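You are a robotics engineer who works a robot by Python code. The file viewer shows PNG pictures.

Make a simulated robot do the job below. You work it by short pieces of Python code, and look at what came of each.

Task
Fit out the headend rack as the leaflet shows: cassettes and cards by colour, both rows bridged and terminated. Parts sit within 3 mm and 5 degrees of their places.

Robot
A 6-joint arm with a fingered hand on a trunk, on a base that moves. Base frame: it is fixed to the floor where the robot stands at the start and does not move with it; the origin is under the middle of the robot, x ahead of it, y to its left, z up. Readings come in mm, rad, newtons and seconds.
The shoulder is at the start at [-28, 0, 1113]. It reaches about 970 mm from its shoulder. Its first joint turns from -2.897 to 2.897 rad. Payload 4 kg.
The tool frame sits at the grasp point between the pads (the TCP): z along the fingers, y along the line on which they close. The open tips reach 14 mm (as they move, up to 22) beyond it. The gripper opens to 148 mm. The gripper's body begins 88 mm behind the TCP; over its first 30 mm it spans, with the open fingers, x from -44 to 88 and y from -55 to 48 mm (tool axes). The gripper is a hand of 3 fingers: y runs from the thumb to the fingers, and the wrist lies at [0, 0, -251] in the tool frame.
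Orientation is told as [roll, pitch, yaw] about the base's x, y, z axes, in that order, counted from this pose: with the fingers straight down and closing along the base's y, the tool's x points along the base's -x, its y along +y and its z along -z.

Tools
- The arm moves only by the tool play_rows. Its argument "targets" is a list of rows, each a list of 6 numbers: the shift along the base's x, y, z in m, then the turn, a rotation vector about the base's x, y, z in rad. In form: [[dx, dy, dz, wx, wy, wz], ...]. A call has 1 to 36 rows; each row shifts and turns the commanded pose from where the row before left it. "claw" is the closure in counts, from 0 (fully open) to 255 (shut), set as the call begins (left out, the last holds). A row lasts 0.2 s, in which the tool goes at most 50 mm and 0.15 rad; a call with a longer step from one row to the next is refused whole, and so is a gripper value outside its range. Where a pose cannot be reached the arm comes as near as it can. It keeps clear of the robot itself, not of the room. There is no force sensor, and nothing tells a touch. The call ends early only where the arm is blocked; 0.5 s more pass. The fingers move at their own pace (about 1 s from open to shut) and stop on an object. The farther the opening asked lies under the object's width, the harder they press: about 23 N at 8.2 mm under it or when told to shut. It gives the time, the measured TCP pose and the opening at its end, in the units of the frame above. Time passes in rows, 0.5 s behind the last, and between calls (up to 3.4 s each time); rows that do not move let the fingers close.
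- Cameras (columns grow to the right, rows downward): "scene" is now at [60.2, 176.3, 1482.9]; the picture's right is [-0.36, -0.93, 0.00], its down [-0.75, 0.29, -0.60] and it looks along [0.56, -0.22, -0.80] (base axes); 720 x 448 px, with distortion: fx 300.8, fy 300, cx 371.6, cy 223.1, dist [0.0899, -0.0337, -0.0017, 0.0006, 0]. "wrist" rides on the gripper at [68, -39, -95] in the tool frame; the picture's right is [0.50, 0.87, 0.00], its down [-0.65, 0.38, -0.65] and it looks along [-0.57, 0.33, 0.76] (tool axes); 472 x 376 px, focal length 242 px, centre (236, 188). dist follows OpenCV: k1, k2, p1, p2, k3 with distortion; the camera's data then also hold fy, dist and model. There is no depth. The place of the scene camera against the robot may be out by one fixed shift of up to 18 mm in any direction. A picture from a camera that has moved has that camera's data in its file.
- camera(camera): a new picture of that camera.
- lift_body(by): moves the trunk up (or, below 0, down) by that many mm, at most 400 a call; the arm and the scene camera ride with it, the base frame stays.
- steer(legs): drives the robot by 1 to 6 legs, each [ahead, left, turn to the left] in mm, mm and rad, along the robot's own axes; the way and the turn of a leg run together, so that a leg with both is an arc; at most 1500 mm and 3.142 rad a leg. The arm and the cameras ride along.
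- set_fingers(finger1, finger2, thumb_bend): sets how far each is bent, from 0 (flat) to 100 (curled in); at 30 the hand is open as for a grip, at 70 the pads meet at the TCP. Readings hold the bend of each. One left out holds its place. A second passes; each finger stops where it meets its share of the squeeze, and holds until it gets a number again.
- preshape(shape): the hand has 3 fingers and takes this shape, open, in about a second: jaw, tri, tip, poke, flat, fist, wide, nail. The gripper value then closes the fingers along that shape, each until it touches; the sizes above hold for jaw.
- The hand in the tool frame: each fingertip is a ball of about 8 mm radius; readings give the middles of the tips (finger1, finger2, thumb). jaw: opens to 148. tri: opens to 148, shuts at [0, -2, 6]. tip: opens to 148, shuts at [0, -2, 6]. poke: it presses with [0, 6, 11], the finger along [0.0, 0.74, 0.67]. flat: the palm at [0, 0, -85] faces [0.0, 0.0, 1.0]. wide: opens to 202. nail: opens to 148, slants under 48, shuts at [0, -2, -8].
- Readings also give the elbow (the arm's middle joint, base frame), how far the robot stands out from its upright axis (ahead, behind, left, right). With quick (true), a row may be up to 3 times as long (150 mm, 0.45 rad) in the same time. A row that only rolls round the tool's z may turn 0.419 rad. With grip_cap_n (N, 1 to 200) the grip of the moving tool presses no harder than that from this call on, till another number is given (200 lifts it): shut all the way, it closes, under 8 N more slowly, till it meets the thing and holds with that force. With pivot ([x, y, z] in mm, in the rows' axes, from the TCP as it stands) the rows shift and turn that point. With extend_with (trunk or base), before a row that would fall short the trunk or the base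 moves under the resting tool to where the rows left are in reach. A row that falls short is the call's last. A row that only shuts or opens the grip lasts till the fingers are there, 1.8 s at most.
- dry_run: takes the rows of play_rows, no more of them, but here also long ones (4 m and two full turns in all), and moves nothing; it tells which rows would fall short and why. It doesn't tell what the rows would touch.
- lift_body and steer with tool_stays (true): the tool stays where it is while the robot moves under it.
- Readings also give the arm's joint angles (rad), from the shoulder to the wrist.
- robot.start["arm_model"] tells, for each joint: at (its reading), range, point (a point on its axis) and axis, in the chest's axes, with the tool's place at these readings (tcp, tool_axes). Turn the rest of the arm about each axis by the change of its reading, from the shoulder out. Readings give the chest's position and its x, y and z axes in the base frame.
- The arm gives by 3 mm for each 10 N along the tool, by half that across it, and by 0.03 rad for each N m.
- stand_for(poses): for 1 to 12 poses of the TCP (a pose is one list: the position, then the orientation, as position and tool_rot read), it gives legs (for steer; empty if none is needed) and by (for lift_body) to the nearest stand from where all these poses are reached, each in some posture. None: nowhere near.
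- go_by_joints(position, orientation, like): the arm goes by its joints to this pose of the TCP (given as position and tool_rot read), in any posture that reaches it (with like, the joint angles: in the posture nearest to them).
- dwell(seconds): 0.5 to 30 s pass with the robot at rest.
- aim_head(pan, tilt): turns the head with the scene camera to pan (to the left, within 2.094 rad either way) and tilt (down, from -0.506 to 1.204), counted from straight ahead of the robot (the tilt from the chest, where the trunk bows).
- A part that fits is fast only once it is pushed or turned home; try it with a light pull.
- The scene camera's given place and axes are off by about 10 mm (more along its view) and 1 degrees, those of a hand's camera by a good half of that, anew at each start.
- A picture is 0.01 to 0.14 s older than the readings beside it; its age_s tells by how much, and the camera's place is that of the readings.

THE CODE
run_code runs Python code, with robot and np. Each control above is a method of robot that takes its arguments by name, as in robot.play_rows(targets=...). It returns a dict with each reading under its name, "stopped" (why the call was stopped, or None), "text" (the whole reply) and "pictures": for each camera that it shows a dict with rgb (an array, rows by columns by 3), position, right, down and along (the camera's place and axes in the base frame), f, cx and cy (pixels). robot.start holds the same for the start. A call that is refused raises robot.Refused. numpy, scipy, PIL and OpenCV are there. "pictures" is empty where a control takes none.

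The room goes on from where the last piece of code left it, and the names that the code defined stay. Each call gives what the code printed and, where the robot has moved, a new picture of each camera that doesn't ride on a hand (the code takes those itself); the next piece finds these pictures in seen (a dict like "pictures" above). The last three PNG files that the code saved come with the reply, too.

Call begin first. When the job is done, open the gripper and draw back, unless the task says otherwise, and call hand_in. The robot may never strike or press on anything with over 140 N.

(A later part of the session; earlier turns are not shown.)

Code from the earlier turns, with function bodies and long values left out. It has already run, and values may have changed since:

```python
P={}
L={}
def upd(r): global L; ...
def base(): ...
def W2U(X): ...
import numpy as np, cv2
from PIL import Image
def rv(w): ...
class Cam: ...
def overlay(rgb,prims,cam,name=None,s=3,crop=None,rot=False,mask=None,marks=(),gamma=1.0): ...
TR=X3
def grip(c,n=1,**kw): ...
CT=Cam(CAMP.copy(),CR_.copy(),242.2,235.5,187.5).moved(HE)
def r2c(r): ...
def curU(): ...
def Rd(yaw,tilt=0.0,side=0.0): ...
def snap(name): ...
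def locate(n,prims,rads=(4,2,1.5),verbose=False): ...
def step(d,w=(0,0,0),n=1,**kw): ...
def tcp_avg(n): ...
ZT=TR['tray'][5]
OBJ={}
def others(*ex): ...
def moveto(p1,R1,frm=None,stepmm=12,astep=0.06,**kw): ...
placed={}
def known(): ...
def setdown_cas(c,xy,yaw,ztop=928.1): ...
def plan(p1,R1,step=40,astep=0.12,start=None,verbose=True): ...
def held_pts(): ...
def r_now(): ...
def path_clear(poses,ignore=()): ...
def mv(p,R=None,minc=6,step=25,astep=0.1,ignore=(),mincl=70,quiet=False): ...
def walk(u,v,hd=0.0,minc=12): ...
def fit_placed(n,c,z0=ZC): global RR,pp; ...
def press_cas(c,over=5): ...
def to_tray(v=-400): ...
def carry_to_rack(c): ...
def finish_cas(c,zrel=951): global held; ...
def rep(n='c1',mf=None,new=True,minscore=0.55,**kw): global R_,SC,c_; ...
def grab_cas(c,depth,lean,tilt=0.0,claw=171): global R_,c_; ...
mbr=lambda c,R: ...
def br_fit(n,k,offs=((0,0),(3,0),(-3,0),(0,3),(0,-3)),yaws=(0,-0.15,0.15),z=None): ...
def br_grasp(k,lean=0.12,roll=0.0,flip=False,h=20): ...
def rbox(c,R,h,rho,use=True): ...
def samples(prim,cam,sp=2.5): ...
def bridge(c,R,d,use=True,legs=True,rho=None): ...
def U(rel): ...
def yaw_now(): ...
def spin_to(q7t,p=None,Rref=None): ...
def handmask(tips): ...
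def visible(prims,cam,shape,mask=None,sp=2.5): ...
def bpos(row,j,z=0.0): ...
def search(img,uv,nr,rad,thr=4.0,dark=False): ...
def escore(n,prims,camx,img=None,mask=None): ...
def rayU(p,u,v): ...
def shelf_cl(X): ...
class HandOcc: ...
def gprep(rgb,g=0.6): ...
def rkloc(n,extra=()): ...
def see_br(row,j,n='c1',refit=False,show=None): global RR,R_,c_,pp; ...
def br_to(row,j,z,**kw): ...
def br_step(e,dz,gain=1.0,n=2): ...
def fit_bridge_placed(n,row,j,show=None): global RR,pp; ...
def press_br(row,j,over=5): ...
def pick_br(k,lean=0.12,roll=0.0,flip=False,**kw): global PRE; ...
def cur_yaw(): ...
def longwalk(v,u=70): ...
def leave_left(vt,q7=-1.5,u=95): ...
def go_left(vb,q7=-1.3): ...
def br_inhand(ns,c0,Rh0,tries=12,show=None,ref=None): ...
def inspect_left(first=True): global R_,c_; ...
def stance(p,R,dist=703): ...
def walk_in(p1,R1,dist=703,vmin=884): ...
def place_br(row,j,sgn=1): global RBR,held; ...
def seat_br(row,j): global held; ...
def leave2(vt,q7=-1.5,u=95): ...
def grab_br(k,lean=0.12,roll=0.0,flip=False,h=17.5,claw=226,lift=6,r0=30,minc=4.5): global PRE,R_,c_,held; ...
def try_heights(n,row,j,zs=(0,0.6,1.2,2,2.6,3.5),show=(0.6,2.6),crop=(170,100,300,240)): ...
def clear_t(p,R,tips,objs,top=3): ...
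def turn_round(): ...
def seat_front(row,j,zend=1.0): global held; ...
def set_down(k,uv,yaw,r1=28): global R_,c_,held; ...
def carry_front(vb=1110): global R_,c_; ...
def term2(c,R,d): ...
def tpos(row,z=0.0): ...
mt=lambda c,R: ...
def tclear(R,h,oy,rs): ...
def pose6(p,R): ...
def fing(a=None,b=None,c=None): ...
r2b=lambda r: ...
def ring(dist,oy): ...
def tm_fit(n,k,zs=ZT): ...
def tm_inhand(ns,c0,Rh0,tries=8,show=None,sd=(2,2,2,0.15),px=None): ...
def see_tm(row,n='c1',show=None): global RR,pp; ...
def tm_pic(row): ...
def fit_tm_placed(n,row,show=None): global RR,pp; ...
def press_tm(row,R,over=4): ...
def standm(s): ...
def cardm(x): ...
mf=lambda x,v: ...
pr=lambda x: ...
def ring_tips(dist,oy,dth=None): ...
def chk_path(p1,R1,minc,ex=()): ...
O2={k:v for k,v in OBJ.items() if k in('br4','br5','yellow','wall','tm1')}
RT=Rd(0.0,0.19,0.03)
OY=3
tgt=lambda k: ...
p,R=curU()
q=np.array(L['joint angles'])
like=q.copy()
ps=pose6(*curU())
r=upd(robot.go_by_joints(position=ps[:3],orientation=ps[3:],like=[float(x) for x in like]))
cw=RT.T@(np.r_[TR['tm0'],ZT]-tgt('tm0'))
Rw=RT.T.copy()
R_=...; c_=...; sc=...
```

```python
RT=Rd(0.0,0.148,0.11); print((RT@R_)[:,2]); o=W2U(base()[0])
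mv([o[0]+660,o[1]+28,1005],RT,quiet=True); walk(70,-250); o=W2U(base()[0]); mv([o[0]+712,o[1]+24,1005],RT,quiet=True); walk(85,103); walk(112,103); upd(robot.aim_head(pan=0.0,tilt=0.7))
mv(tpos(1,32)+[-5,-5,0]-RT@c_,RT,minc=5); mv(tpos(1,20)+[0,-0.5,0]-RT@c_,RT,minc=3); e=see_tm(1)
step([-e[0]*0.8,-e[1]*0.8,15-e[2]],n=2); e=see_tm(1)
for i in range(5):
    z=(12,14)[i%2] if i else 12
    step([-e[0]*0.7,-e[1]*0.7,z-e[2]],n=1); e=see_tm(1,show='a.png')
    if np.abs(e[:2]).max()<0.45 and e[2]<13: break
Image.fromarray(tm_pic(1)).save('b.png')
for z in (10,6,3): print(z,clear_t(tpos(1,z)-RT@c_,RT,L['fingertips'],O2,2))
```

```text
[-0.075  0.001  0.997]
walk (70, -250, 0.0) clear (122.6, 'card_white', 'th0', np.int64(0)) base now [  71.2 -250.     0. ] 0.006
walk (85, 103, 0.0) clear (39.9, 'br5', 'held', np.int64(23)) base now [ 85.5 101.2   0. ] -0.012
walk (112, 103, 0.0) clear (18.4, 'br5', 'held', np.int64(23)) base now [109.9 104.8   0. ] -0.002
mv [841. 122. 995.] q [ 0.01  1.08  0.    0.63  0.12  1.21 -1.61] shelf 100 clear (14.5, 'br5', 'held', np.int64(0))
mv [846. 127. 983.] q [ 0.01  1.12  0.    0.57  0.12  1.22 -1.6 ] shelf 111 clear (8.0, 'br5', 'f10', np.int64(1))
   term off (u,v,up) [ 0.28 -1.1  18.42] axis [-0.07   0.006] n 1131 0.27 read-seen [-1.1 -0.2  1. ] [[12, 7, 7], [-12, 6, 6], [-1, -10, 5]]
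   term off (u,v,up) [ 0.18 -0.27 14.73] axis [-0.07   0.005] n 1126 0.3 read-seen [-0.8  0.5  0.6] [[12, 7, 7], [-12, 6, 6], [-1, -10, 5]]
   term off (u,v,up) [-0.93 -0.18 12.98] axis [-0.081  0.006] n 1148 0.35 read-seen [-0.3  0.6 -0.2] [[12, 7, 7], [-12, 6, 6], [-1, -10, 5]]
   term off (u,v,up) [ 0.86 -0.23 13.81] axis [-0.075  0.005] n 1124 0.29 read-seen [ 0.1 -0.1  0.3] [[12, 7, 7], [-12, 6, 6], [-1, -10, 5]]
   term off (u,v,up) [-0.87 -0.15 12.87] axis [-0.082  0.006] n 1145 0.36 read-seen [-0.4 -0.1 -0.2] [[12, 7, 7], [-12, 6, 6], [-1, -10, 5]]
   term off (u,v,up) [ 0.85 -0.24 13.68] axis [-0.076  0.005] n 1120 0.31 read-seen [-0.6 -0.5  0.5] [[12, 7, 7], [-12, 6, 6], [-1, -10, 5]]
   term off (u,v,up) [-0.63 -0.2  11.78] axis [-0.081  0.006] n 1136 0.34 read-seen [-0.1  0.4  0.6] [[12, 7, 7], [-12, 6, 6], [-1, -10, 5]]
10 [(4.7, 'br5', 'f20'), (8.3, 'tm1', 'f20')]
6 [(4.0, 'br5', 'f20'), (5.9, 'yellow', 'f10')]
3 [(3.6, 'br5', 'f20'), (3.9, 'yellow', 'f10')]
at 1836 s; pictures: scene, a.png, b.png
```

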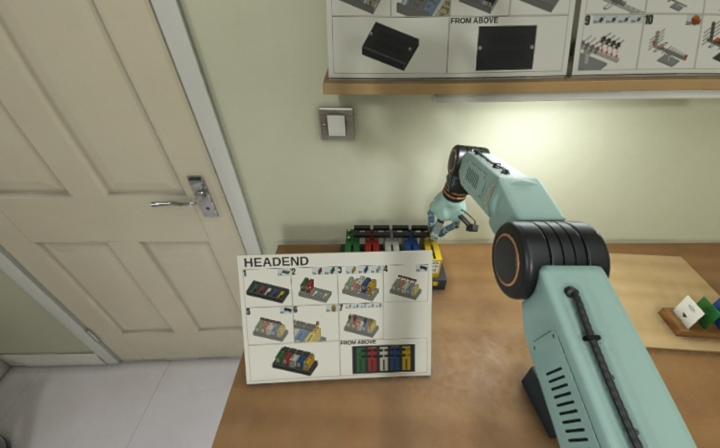

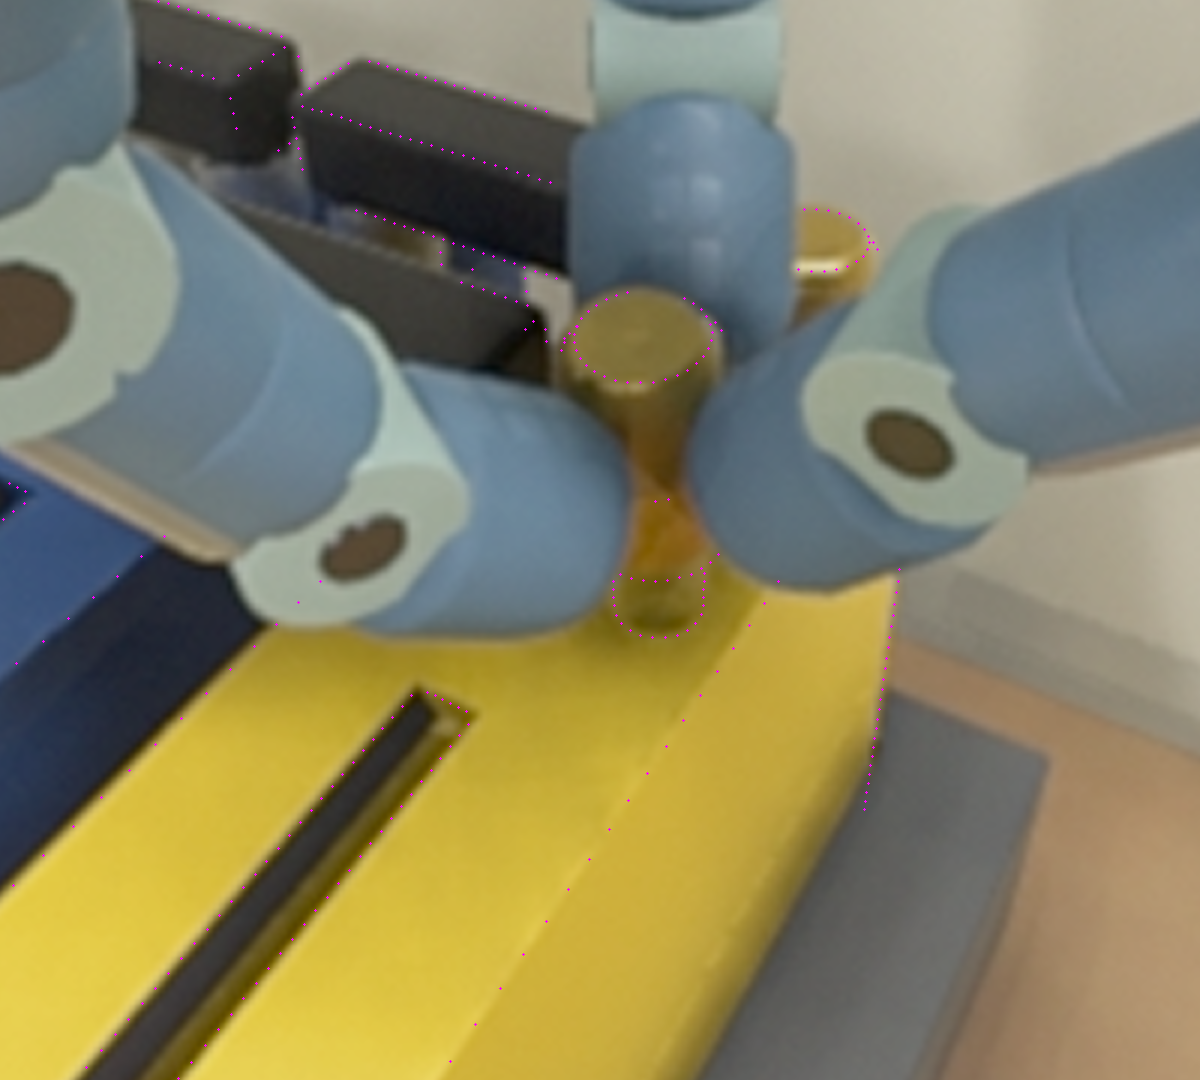

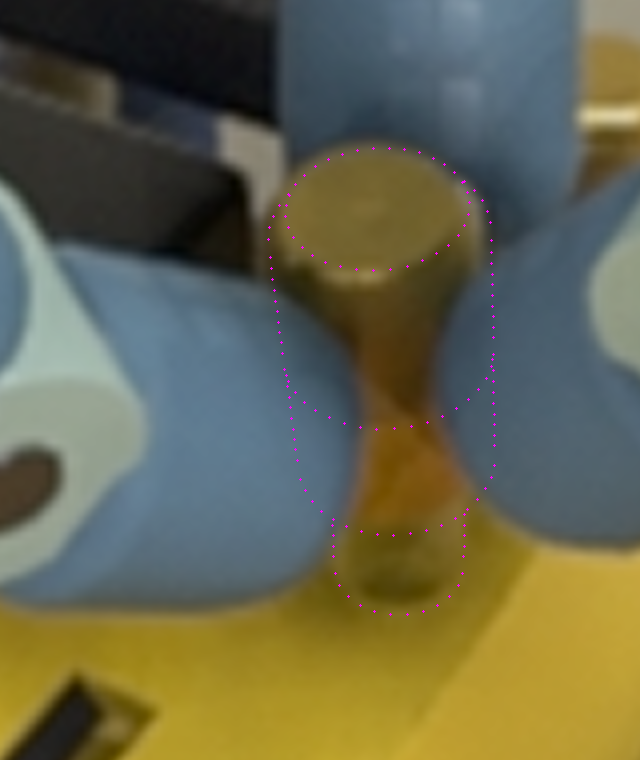

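```python
step([0,0,14],n=2); step([0,-45,0],n=3); snap('c5'); step([-30,-25,0],n=3); snap('c6')
old=(c_.copy(),R_.copy()); Rq=rv([0,-0.08,0])@R_
for n,s in (('c5','a.png'),('c6','b.png')):
    tm_inhand([n],c_,R_,px=-0.4,tries=14,show=s)
Image.fromarray(np.hstack([overlay(P[n]['rgb'],mt(*old),CT,None,rot=True,s=8,crop=(200,125,280,220),gamma=0.8) for n in ('c4','c5','c6')])).save('c.png')
```

```text
tm inhand bottom [-0.44  2.3  22.53] axis [ 0.002  0.086 -0.996] at z=6 [-0.4   3.73  6.  ] score 0.82 n 53 [[12.3, 6.9, 6.7], [-11.9, 6.2, 5.5], [-0.8, -10.3, 4.6]]
  tm inhand bottom [-0.33  3.32 23.32] axis [-0.005  0.066 -0.998] at z=6 [-0.41  4.45  6.  ] score 0.82 n 45 [[12.3, 6.9, 6.7], [-11.9, 6.2, 5.5], [-0.3, -9.2, 5.1]]
at 1839 s; pictures: scene, a.png, b.png, c.png
```

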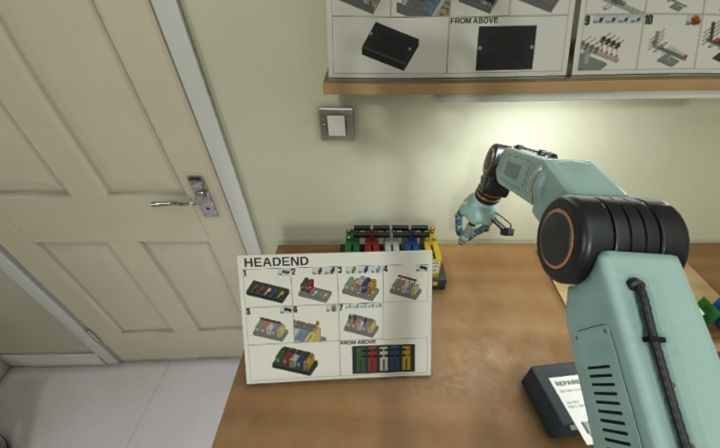

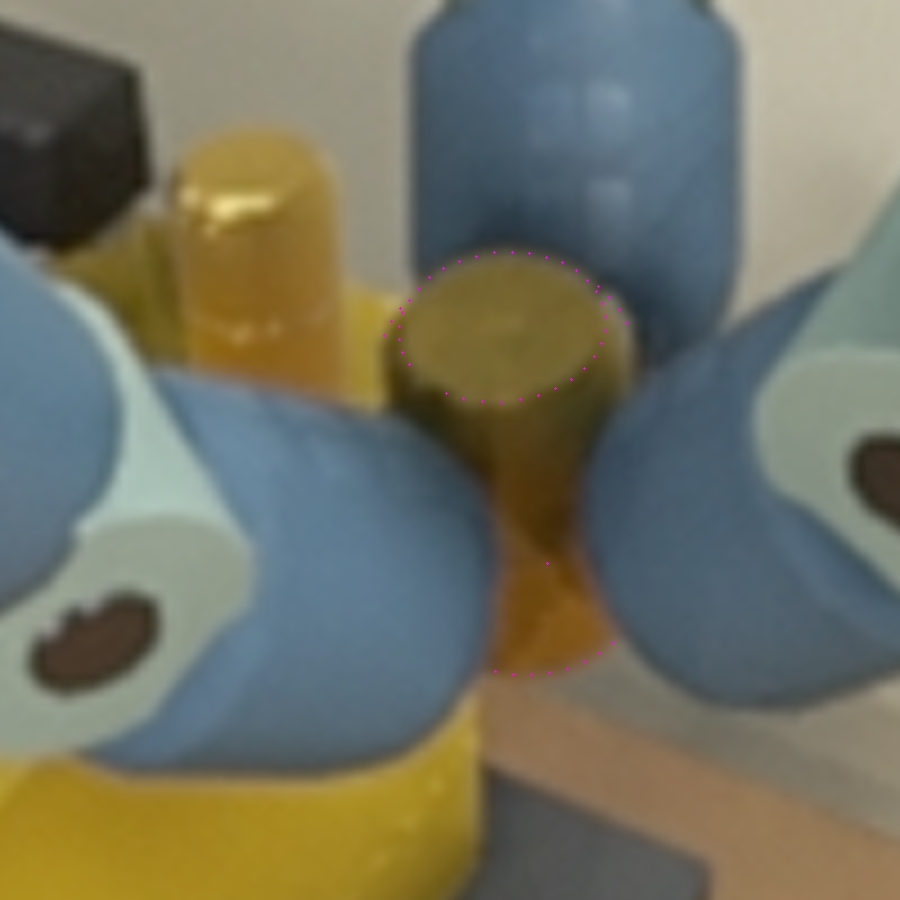

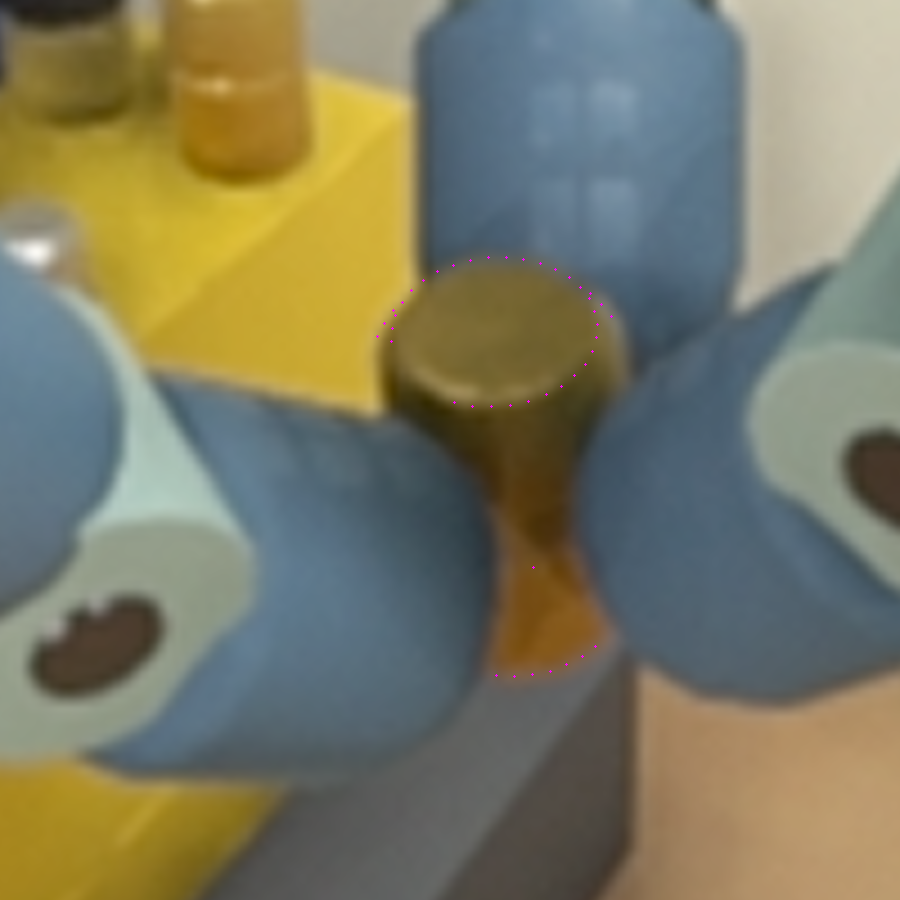

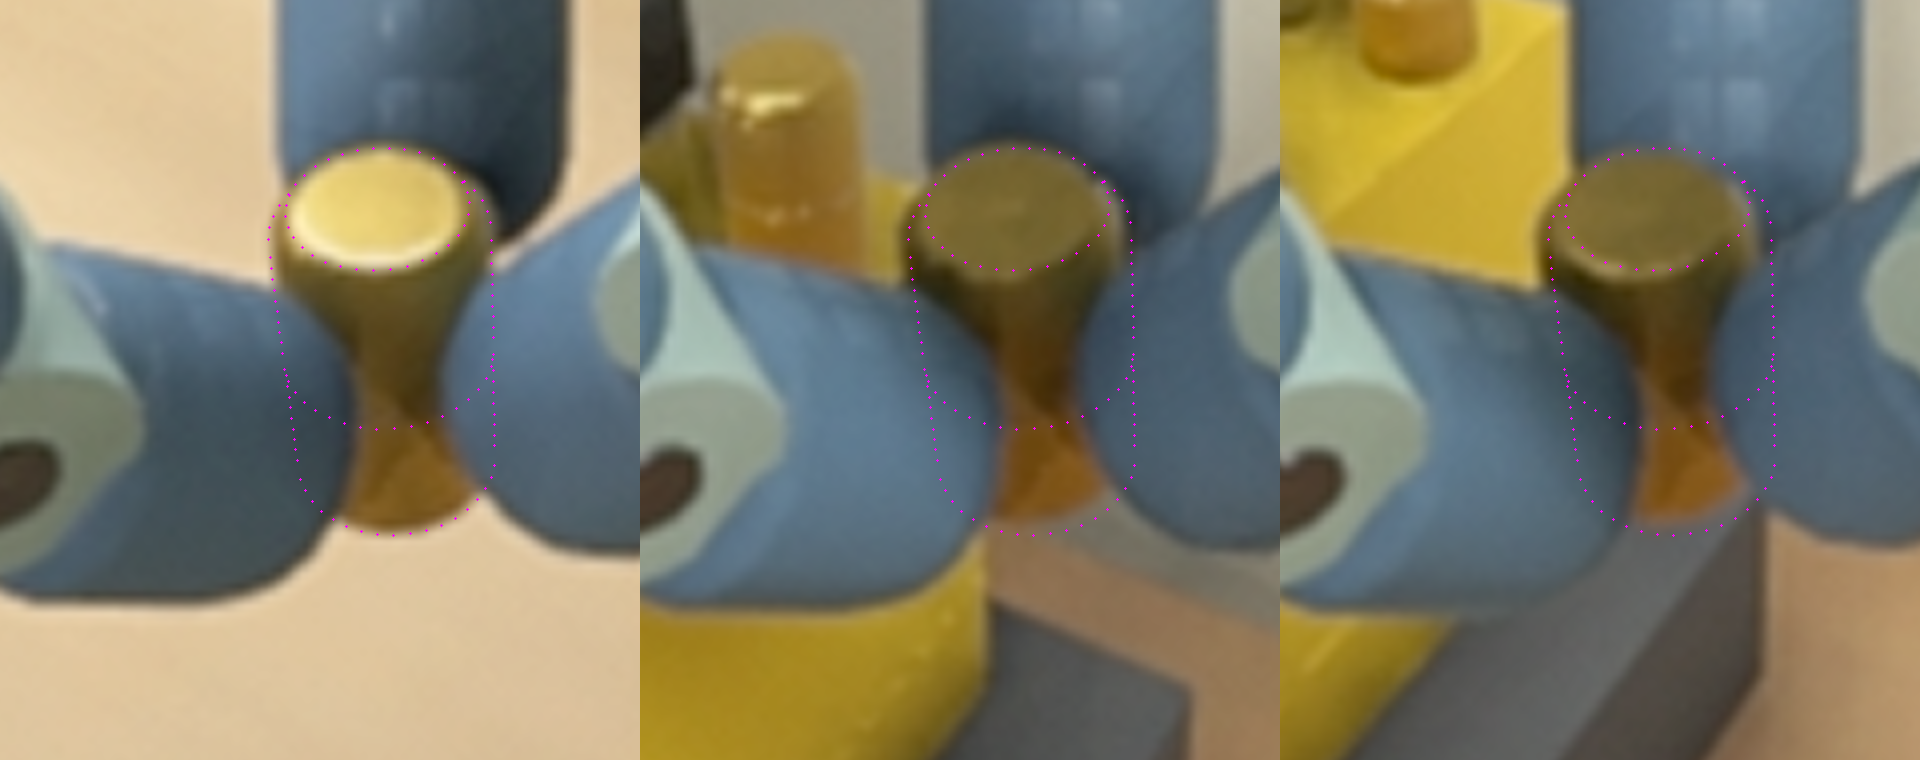

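```python
snap('c7'); upd(robot.dwell(seconds=2)); snap('c8')
c_,R_,sc=tm_inhand(['c6'],c_,R_,px=-0.4,tries=10); old=(c_.copy(),R_.copy())
tm_inhand(['c7'],c_,R_,px=-0.4,tries=10); tm_inhand(['c8'],c_,R_,px=-0.4,tries=10); tm_inhand(['c7','c8'],c_,R_,tries=10); c_,R_,sc=tm_inhand(['c7','c8'],c_,R_,px=-0.4,tries=10,show='a.png')
Image.fromarray(np.hstack([overlay(P[n]['rgb'],mt(*old),CT,None,rot=True,s=8,crop=(200,125,280,220),gamma=0.8) for n in ('c6','c7','c8')])).save('c.png')
```

```text
tm inhand bottom [-0.39  3.28 23.28] axis [-0.001  0.066 -0.998] at z=6 [-0.41  4.43  6.  ] score 0.82 n 49 [[12.3, 6.9, 6.7], [-11.9, 6.2, 5.5], [-0.3, -9.2, 5.1]]
  tm inhand bottom [-0.38  3.29 23.29] axis [-0.002  0.066 -0.998] at z=6 [-0.42  4.43  6.  ] score 0.81 n 48 [[12.3, 6.9, 6.7], [-11.9, 6.2, 5.5], [-0.3, -9.2, 5.1]]
  tm inhand bottom [-0.48  3.11 23.25] axis [ 0.004  0.073 -0.997] at z=6 [-0.42  4.37  6.  ] score 0.82 n 48 [[12.3, 6.9, 6.7], [-11.9, 6.2, 5.5], [-0.3, -9.2, 5.1]]
  tm inhand bottom [-1.17  3.42 24.3 ] axis [-0.002  0.078 -0.997] at z=6 [-1.21  4.85  6.  ] score 0.83 n 96 [[12.3, 6.9, 6.7], [-11.9, 6.2, 5.5], [-0.3, -9.2, 5.1]]
  tm inhand bottom [-0.4   3.27 23.31] axis [-0.002  0.067 -0.998] at z=6 [-0.43  4.43  6.  ] score 0.82 n 95 [[12.3, 6.9, 6.7], [-11.9, 6.2, 5.5], [-0.3, -9.2, 5.1]]
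at 1841 s; pictures: scene, a.png, c.png
```

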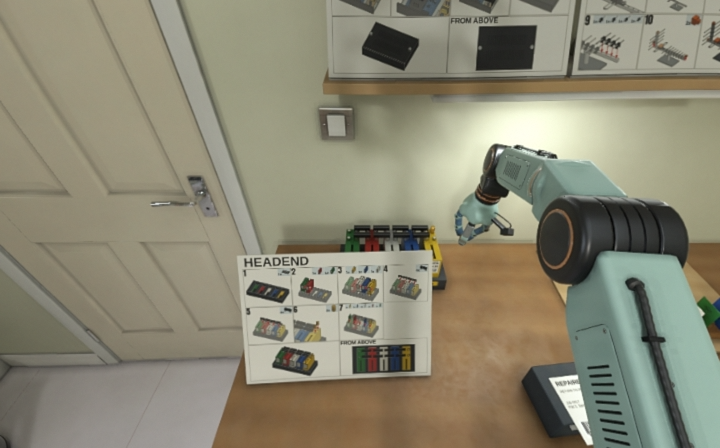

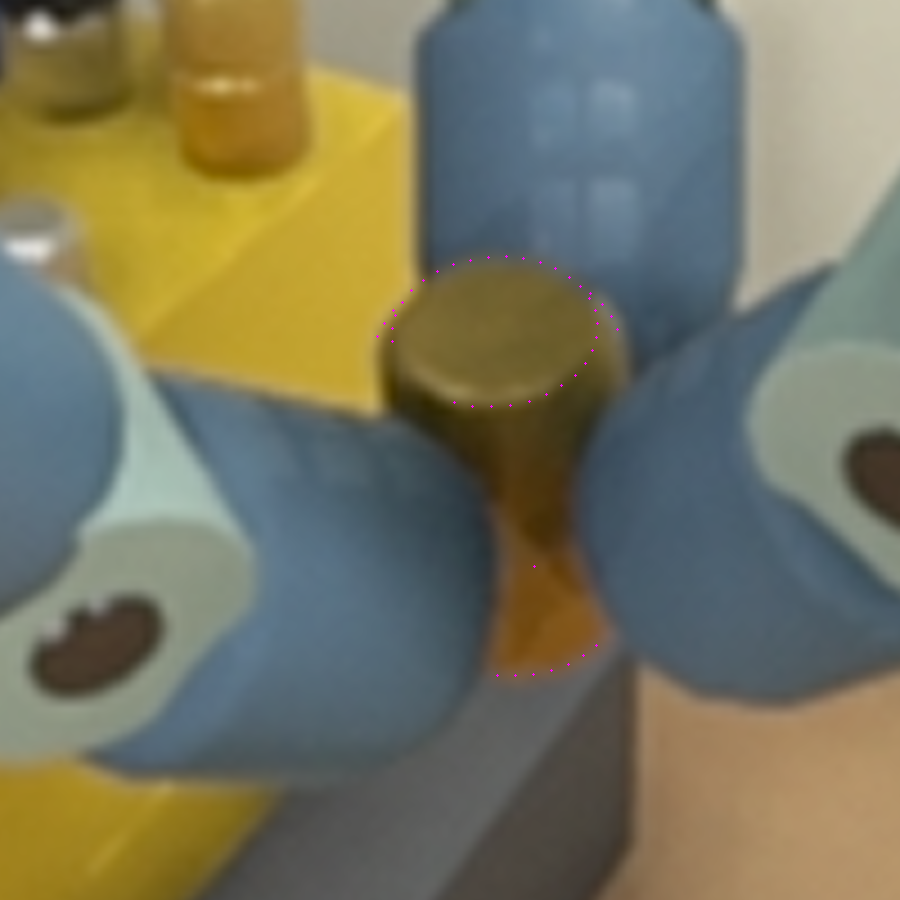

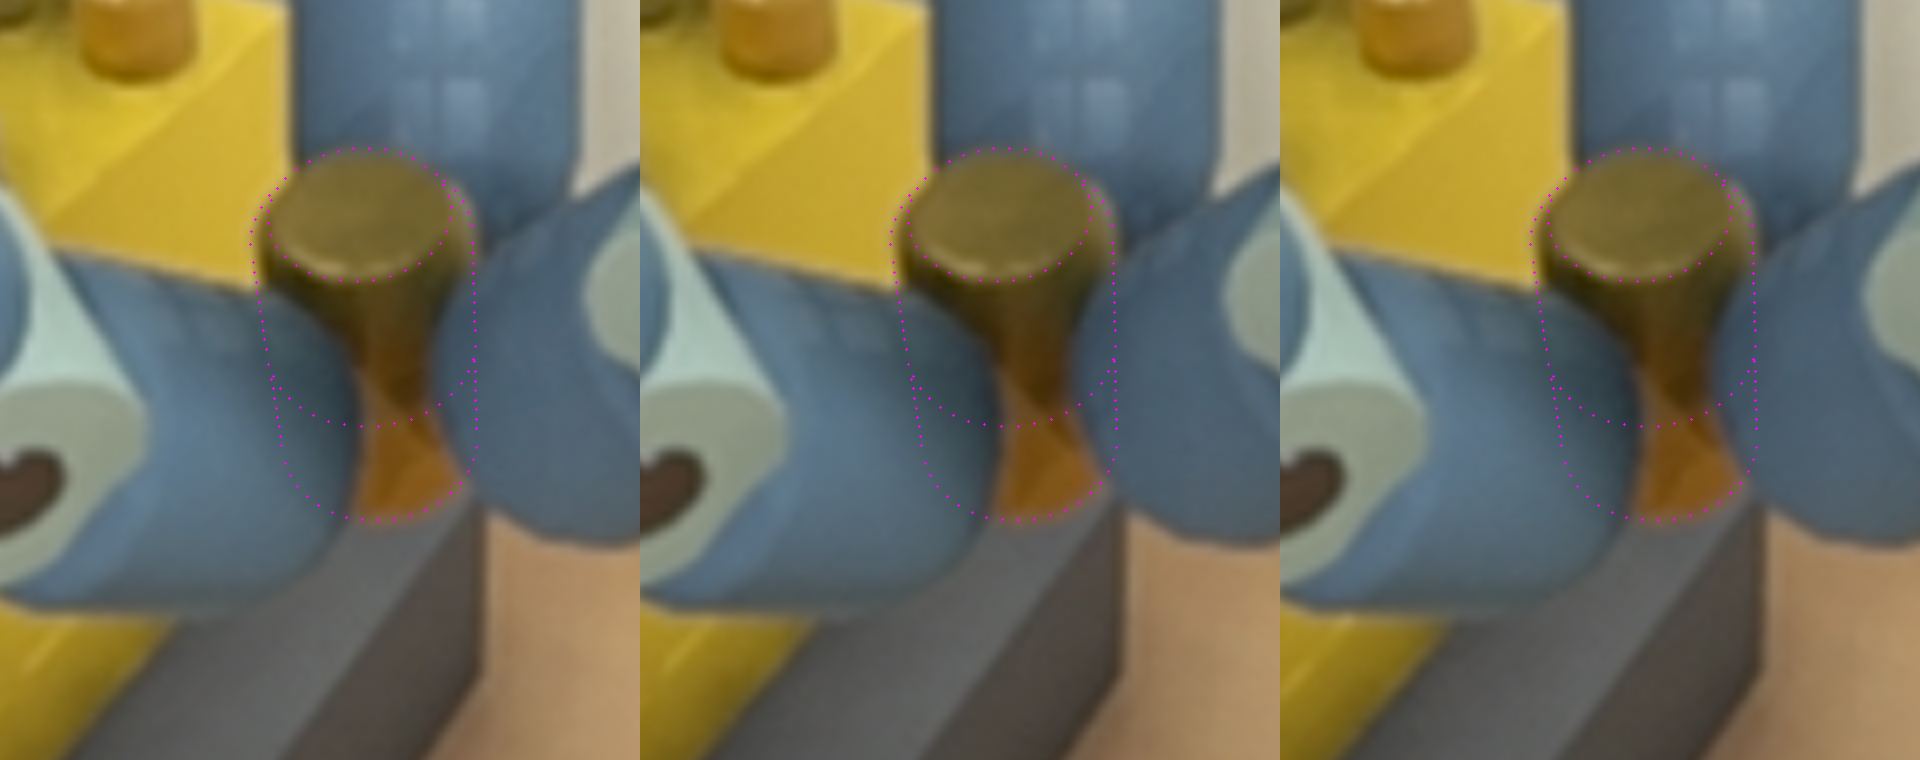

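```python
c_=c_-0.3*np.array([0.5,0.87,0]); RT=Rd(0.0,0.138,0.07); print((RT@R_)[:,2])
mv(tpos(1,28)+[-3,-25,0]-RT@c_,RT,minc=5,step=10,quiet=True); mv(tpos(1,20)+[0,-0.7,0]-RT@c_,RT,minc=3,step=8); e=see_tm(1)
step([-e[0]*0.6,-e[1]*0.6,15.5-e[2]],n=2); e=see_tm(1); step([-e[0]*0.5,-e[1]*0.5,12.3-e[2]],n=2); e=see_tm(1,show='a.png')
Image.fromarray(tm_pic(1)).save('b.png')
```

```text
[-0.135 -0.003  0.991]
mv [845. 126. 984.] q [-0.    1.13  0.    0.55  0.07  1.24 -1.58] shelf 103 clear (9.2, 'br5', 'held', np.int64(3))
   term off (u,v,up) [ 0.97 -0.01 20.  ] axis [-0.129 -0.003] n 1137 0.26 read-seen [-0.5  0.3  0.1] [[12, 7, 7], [-12, 6, 6], [0, -9, 5]]
   term off (u,v,up) [-0.77 -0.03 15.52] axis [-0.135 -0.004] n 1145 0.35 read-seen [-0.5 -0.6 -0.1] [[12, 7, 7], [-12, 6, 6], [0, -9, 5]]
   term off (u,v,up) [ 0.44 -0.06 11.66] axis [-0.125 -0.005] n 1123 0.28 read-seen [ 0.  -0.  -0.5] [[12, 7, 7], [-12, 6, 6], [0, -9, 5]]
at 1846 s; pictures: scene, a.png, b.png
```

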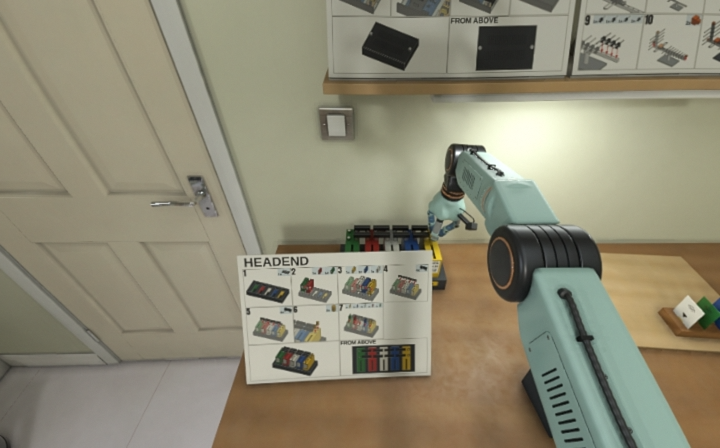

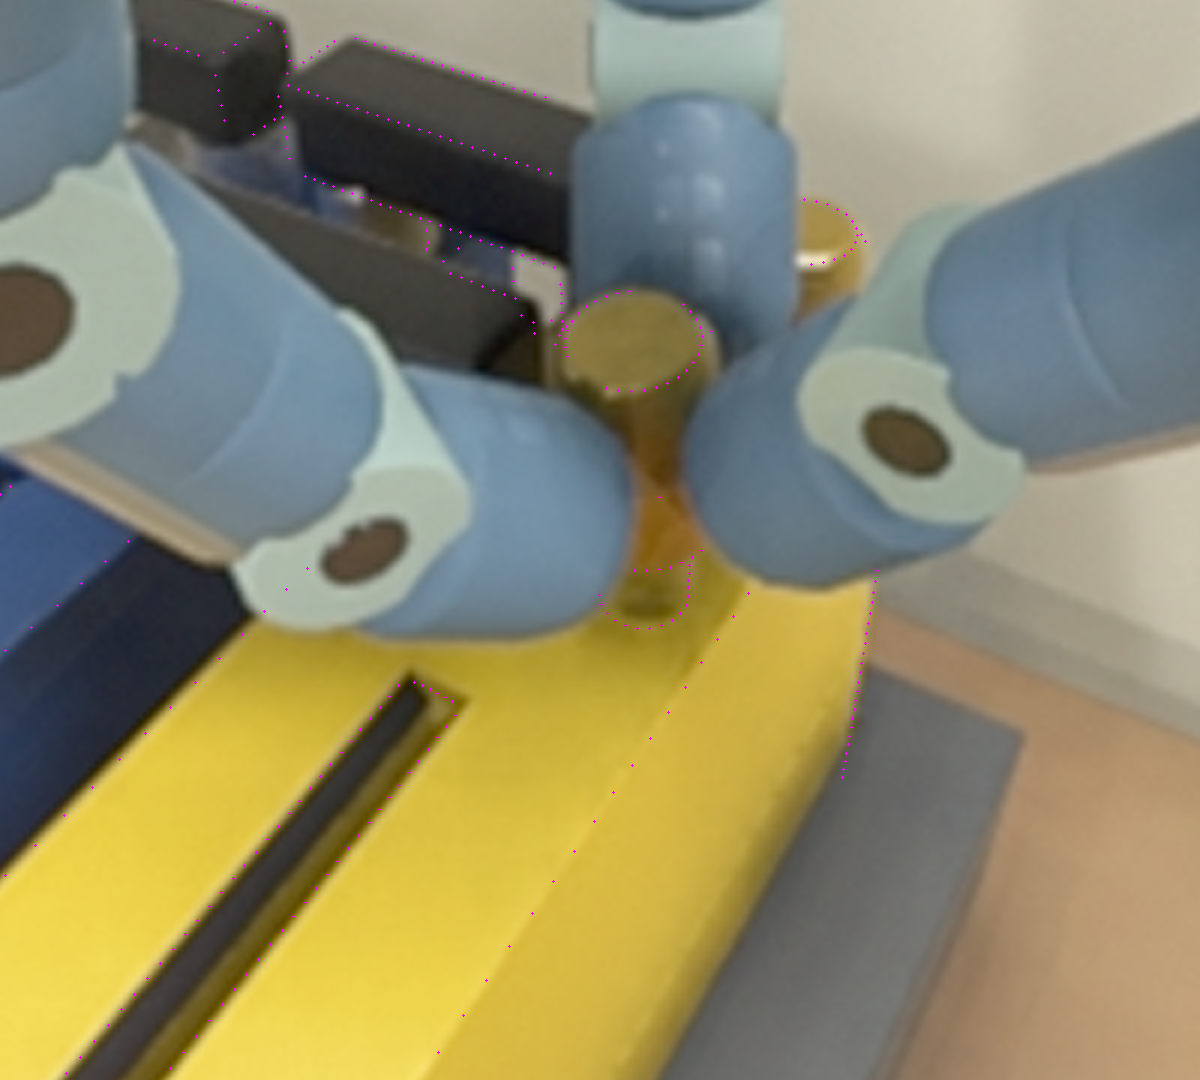

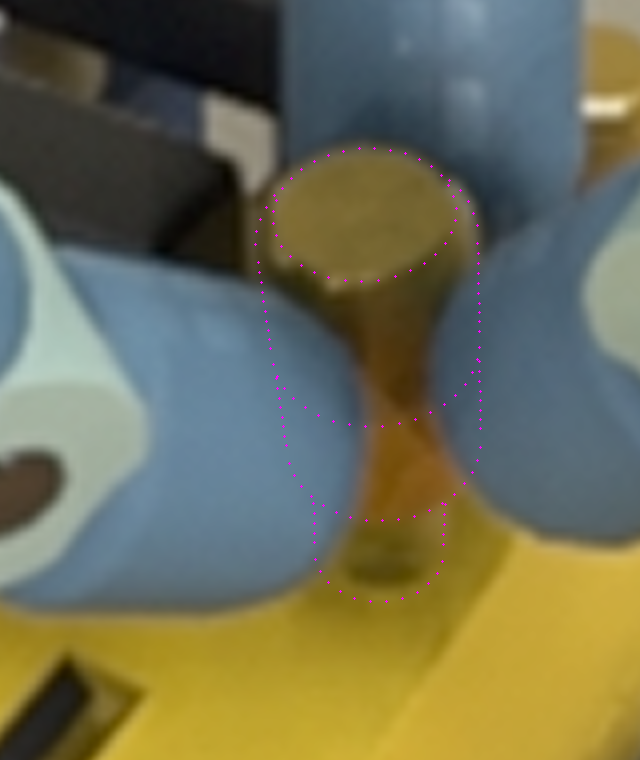

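```python
ims=[]
for d in ([0.0,0.0,-3.0],[0.4,0,-2.7]):
    step(d,n=2); e=see_tm(1); ims.append(tm_pic(1))
Image.fromarray(np.hstack(ims)).save('a.png')
```

```text
term off (u,v,up) [ 0.52 -0.04  9.33] axis [-0.125 -0.005] n 1131 0.3 read-seen [-0.4 -0.7  0.2] [[12, 7, 7], [-12, 6, 6], [0, -9, 5]]
   term off (u,v,up) [0.97 0.03 6.02] axis [-0.129 -0.004] n 1146 0.28 read-seen [-1.2  0.1  1.2] [[12, 7, 7], [-12, 6, 6], [0, -9, 5]]
at 1848 s; pictures: scene, a.png
```

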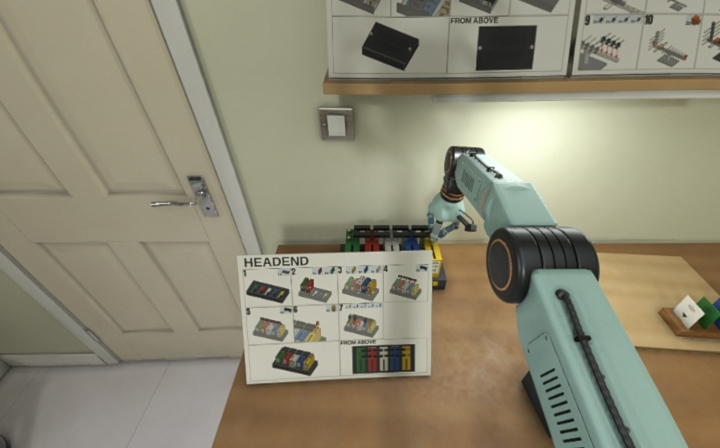

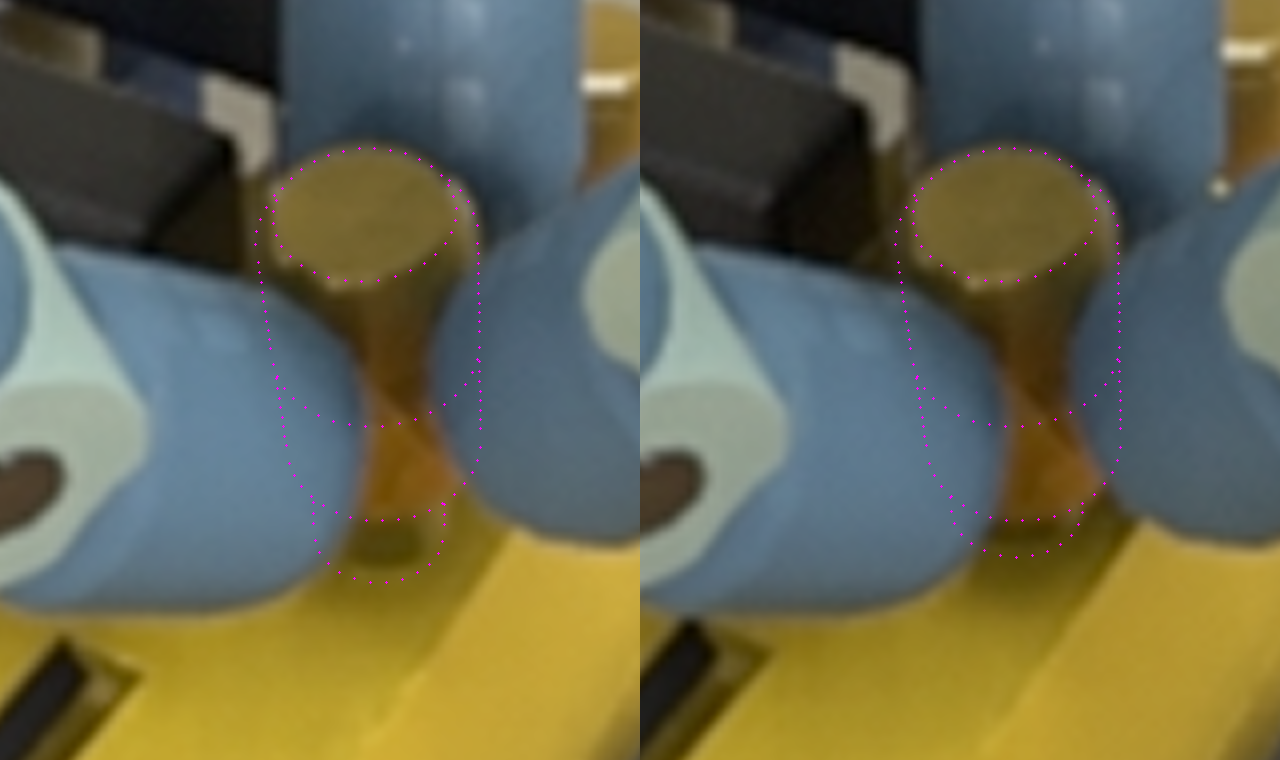

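```python
step([0.6,0,-2.7],n=2); e=see_tm(1); fing(63.6,63.6,65.0); snap('c1'); b=fit_tm_placed('c1',1,'a.png')
if b[1][2]<4.5 and b[0]>0.35:
    step([-0.5,-0.3,23],n=4); held=None; grip(r2c(35),2,grip_cap_n=200); snap('d0'); b=fit_tm_placed('d0',1,'a.png')
    if b[1][2]<5 and b[0]>0.4:
        placed[('t',1)]=OBJ['tm0']=mt(tpos(1,1.0),np.eye(3)); press_tm(1,RT); snap('d0'); fit_tm_placed('d0',1,'c.png')
```

```text
term off (u,v,up) [ 1.62 -0.85  3.55] axis [-0.128 -0.004] n 835 0.29 read-seen [-1.3 -0.  -0.2] [[12, 7, 7], [-12, 6, 6], [0, -9, 5]]
  fingers [[18.2, 9.8, 6.1], [-17.3, 9.2, 6.3], [0.7, -17.6, 5.9]] {'bend': [63.0, 63.0, 66.0]}
   terminator 1 [ 0.02 -0.04  1.6 ] [-0.008  0.008] score 0.67
   terminator 1 [-0.03  0.02  2.08] [-0.001  0.008] score 0.75
pressed: off aim [-0.9 -0.   1.9] [[5, 3, 6], [-5, 2, 7], [-1, -6, 5]]
   terminator 1 [ 0.02 -0.09  2.02] [ 0.013 -0.008] score 0.73
at 1858 s; pictures: scene, a.png, b.png, c.png
```

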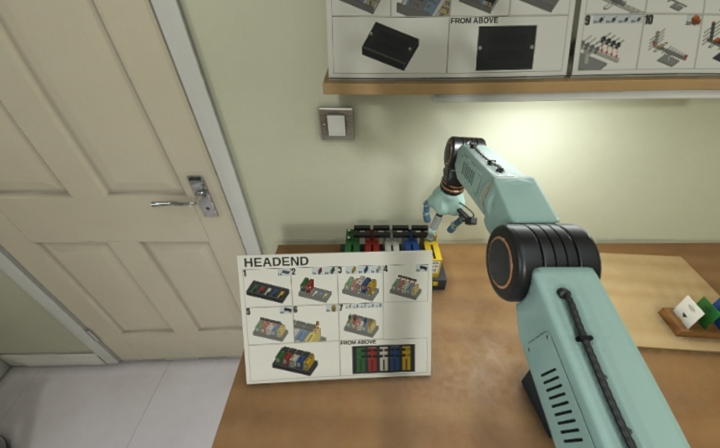

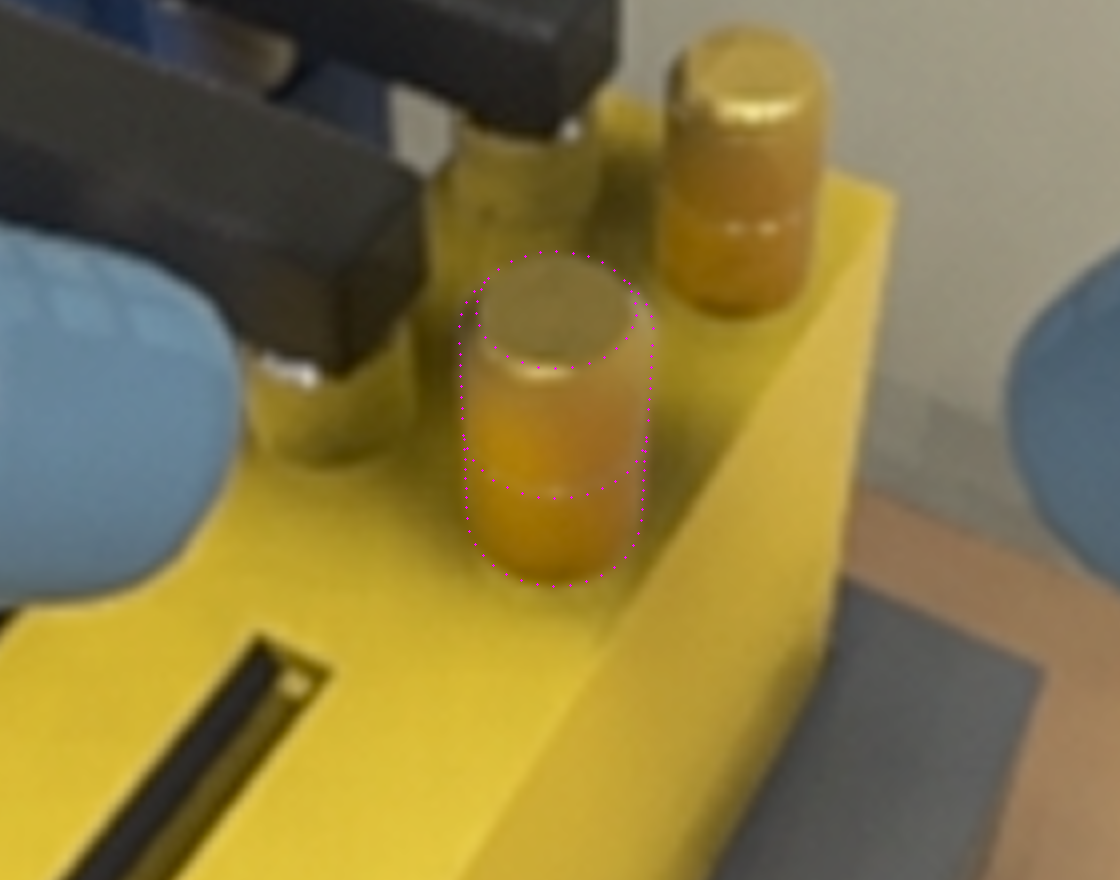

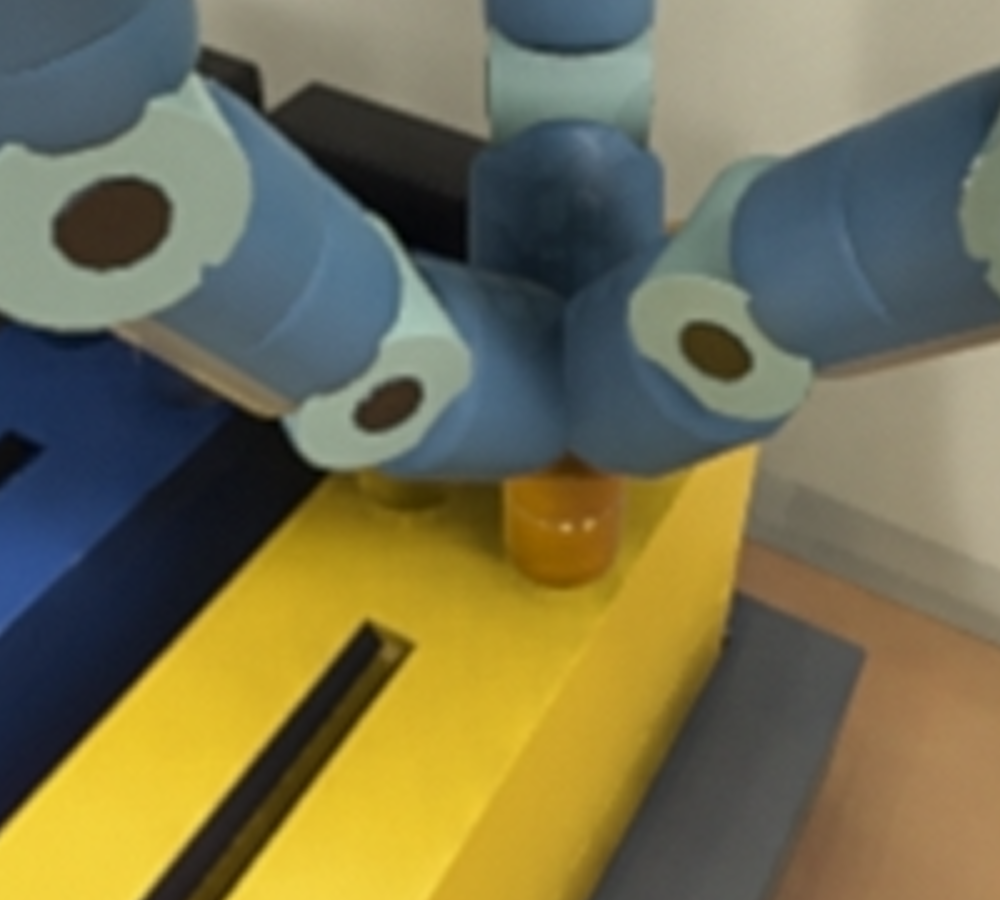

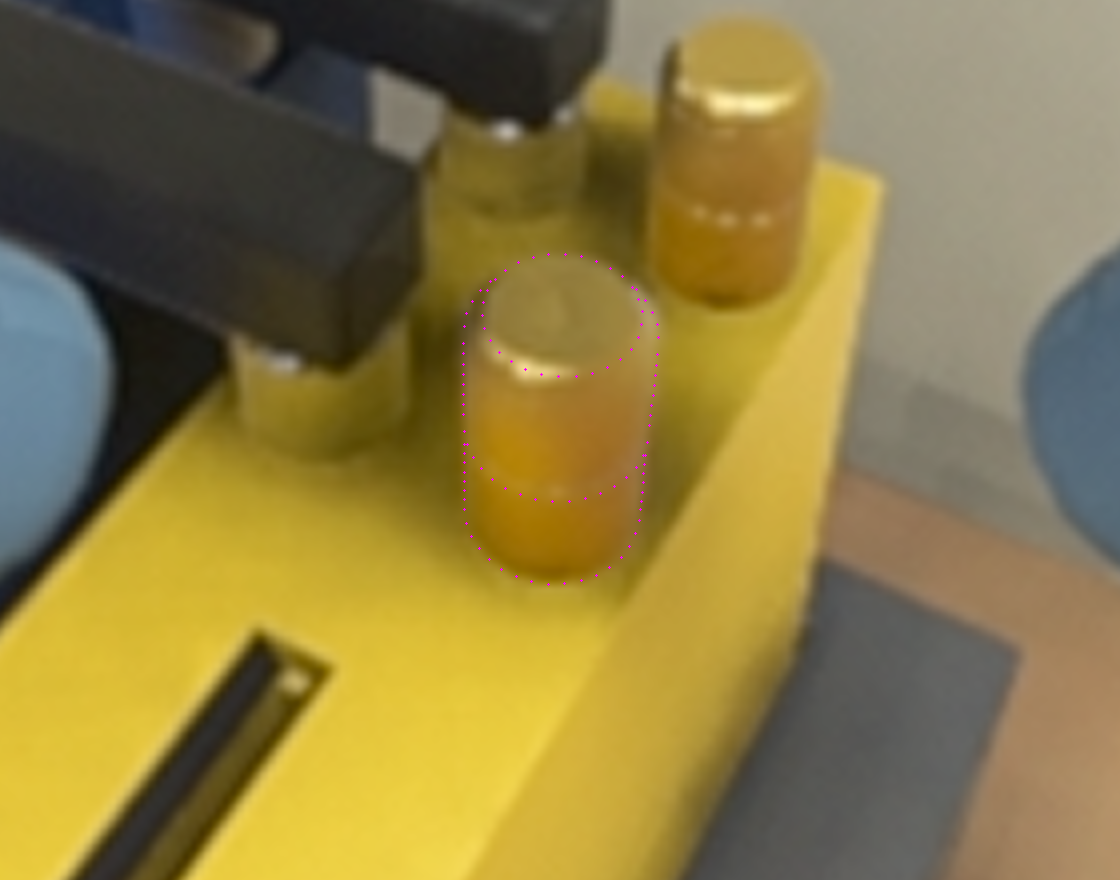

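```python
def Rview(az,tilt): return rv(tilt*np.array([np.sin(az),-np.cos(az),0]))@Rd(az-np.radians(30))
p=curU()[0]; mv([p[0]-20,p[1]-60,1000],RT,quiet=True); walk(100,-30); grip(r2c(45))
R=Rview(np.radians(45),0.45); mv([850,45,975],R,quiet=True); mv([855,52,905],R); snap('s1')
R=Rview(np.radians(40),0.5); mv([875,50,900],R); snap('s2')
for n,s in (('s1','a.png'),('s2','b.png')):
    a,Ra,inf=locate(n,OBJ['rack']+known(),rads=(4,2,1.5)); cm=Cam(a+Ra@CT.o,Ra@CT.R,CT.f,CT.cx,CT.cy); x,y=cm.proj(np.array([tpos(1,10)]))[0].astype(int); print(cm.o,inf['n'],inf['med'])
    cr=(max(0,x-50),max(0,y-35),min(472,x+130),y+45)
    i1=overlay(P[n]['rgb'],[],cm,None,s=8,crop=cr,rot=True,gamma=0.8); i2=overlay(P[n]['rgb'],known(),cm,None,s=8,crop=cr,rot=True,gamma=0.8,mask=handmask(P[n]['tips']))
    Image.fromarray(np.vstack([i1,i2])).save(s)
```

```text
walk (100, -30, 0.0) clear (46.4, 'tm0', 'f20', np.int64(0)) base now [101.4 -26.2   0. ] 0.005
mv [855  52 905] q [ 0.    1.13  0.    0.85  0.44  0.8  -2.09] shelf 155 clear (29.8, 'yellow', 'f20', np.int64(5))
mv [875  50 900] q [ 0.    1.17  0.    0.8   0.47  0.75 -2.03] shelf 199 clear (25.9, 'rack', 'f10', np.int64(1))
[774.681 -22.64  950.868] 478 0.26439175966659767
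[789.555 -17.847 943.197] 331 0.2733909624706092
at 1865 s; pictures: scene, a.png, b.png
```

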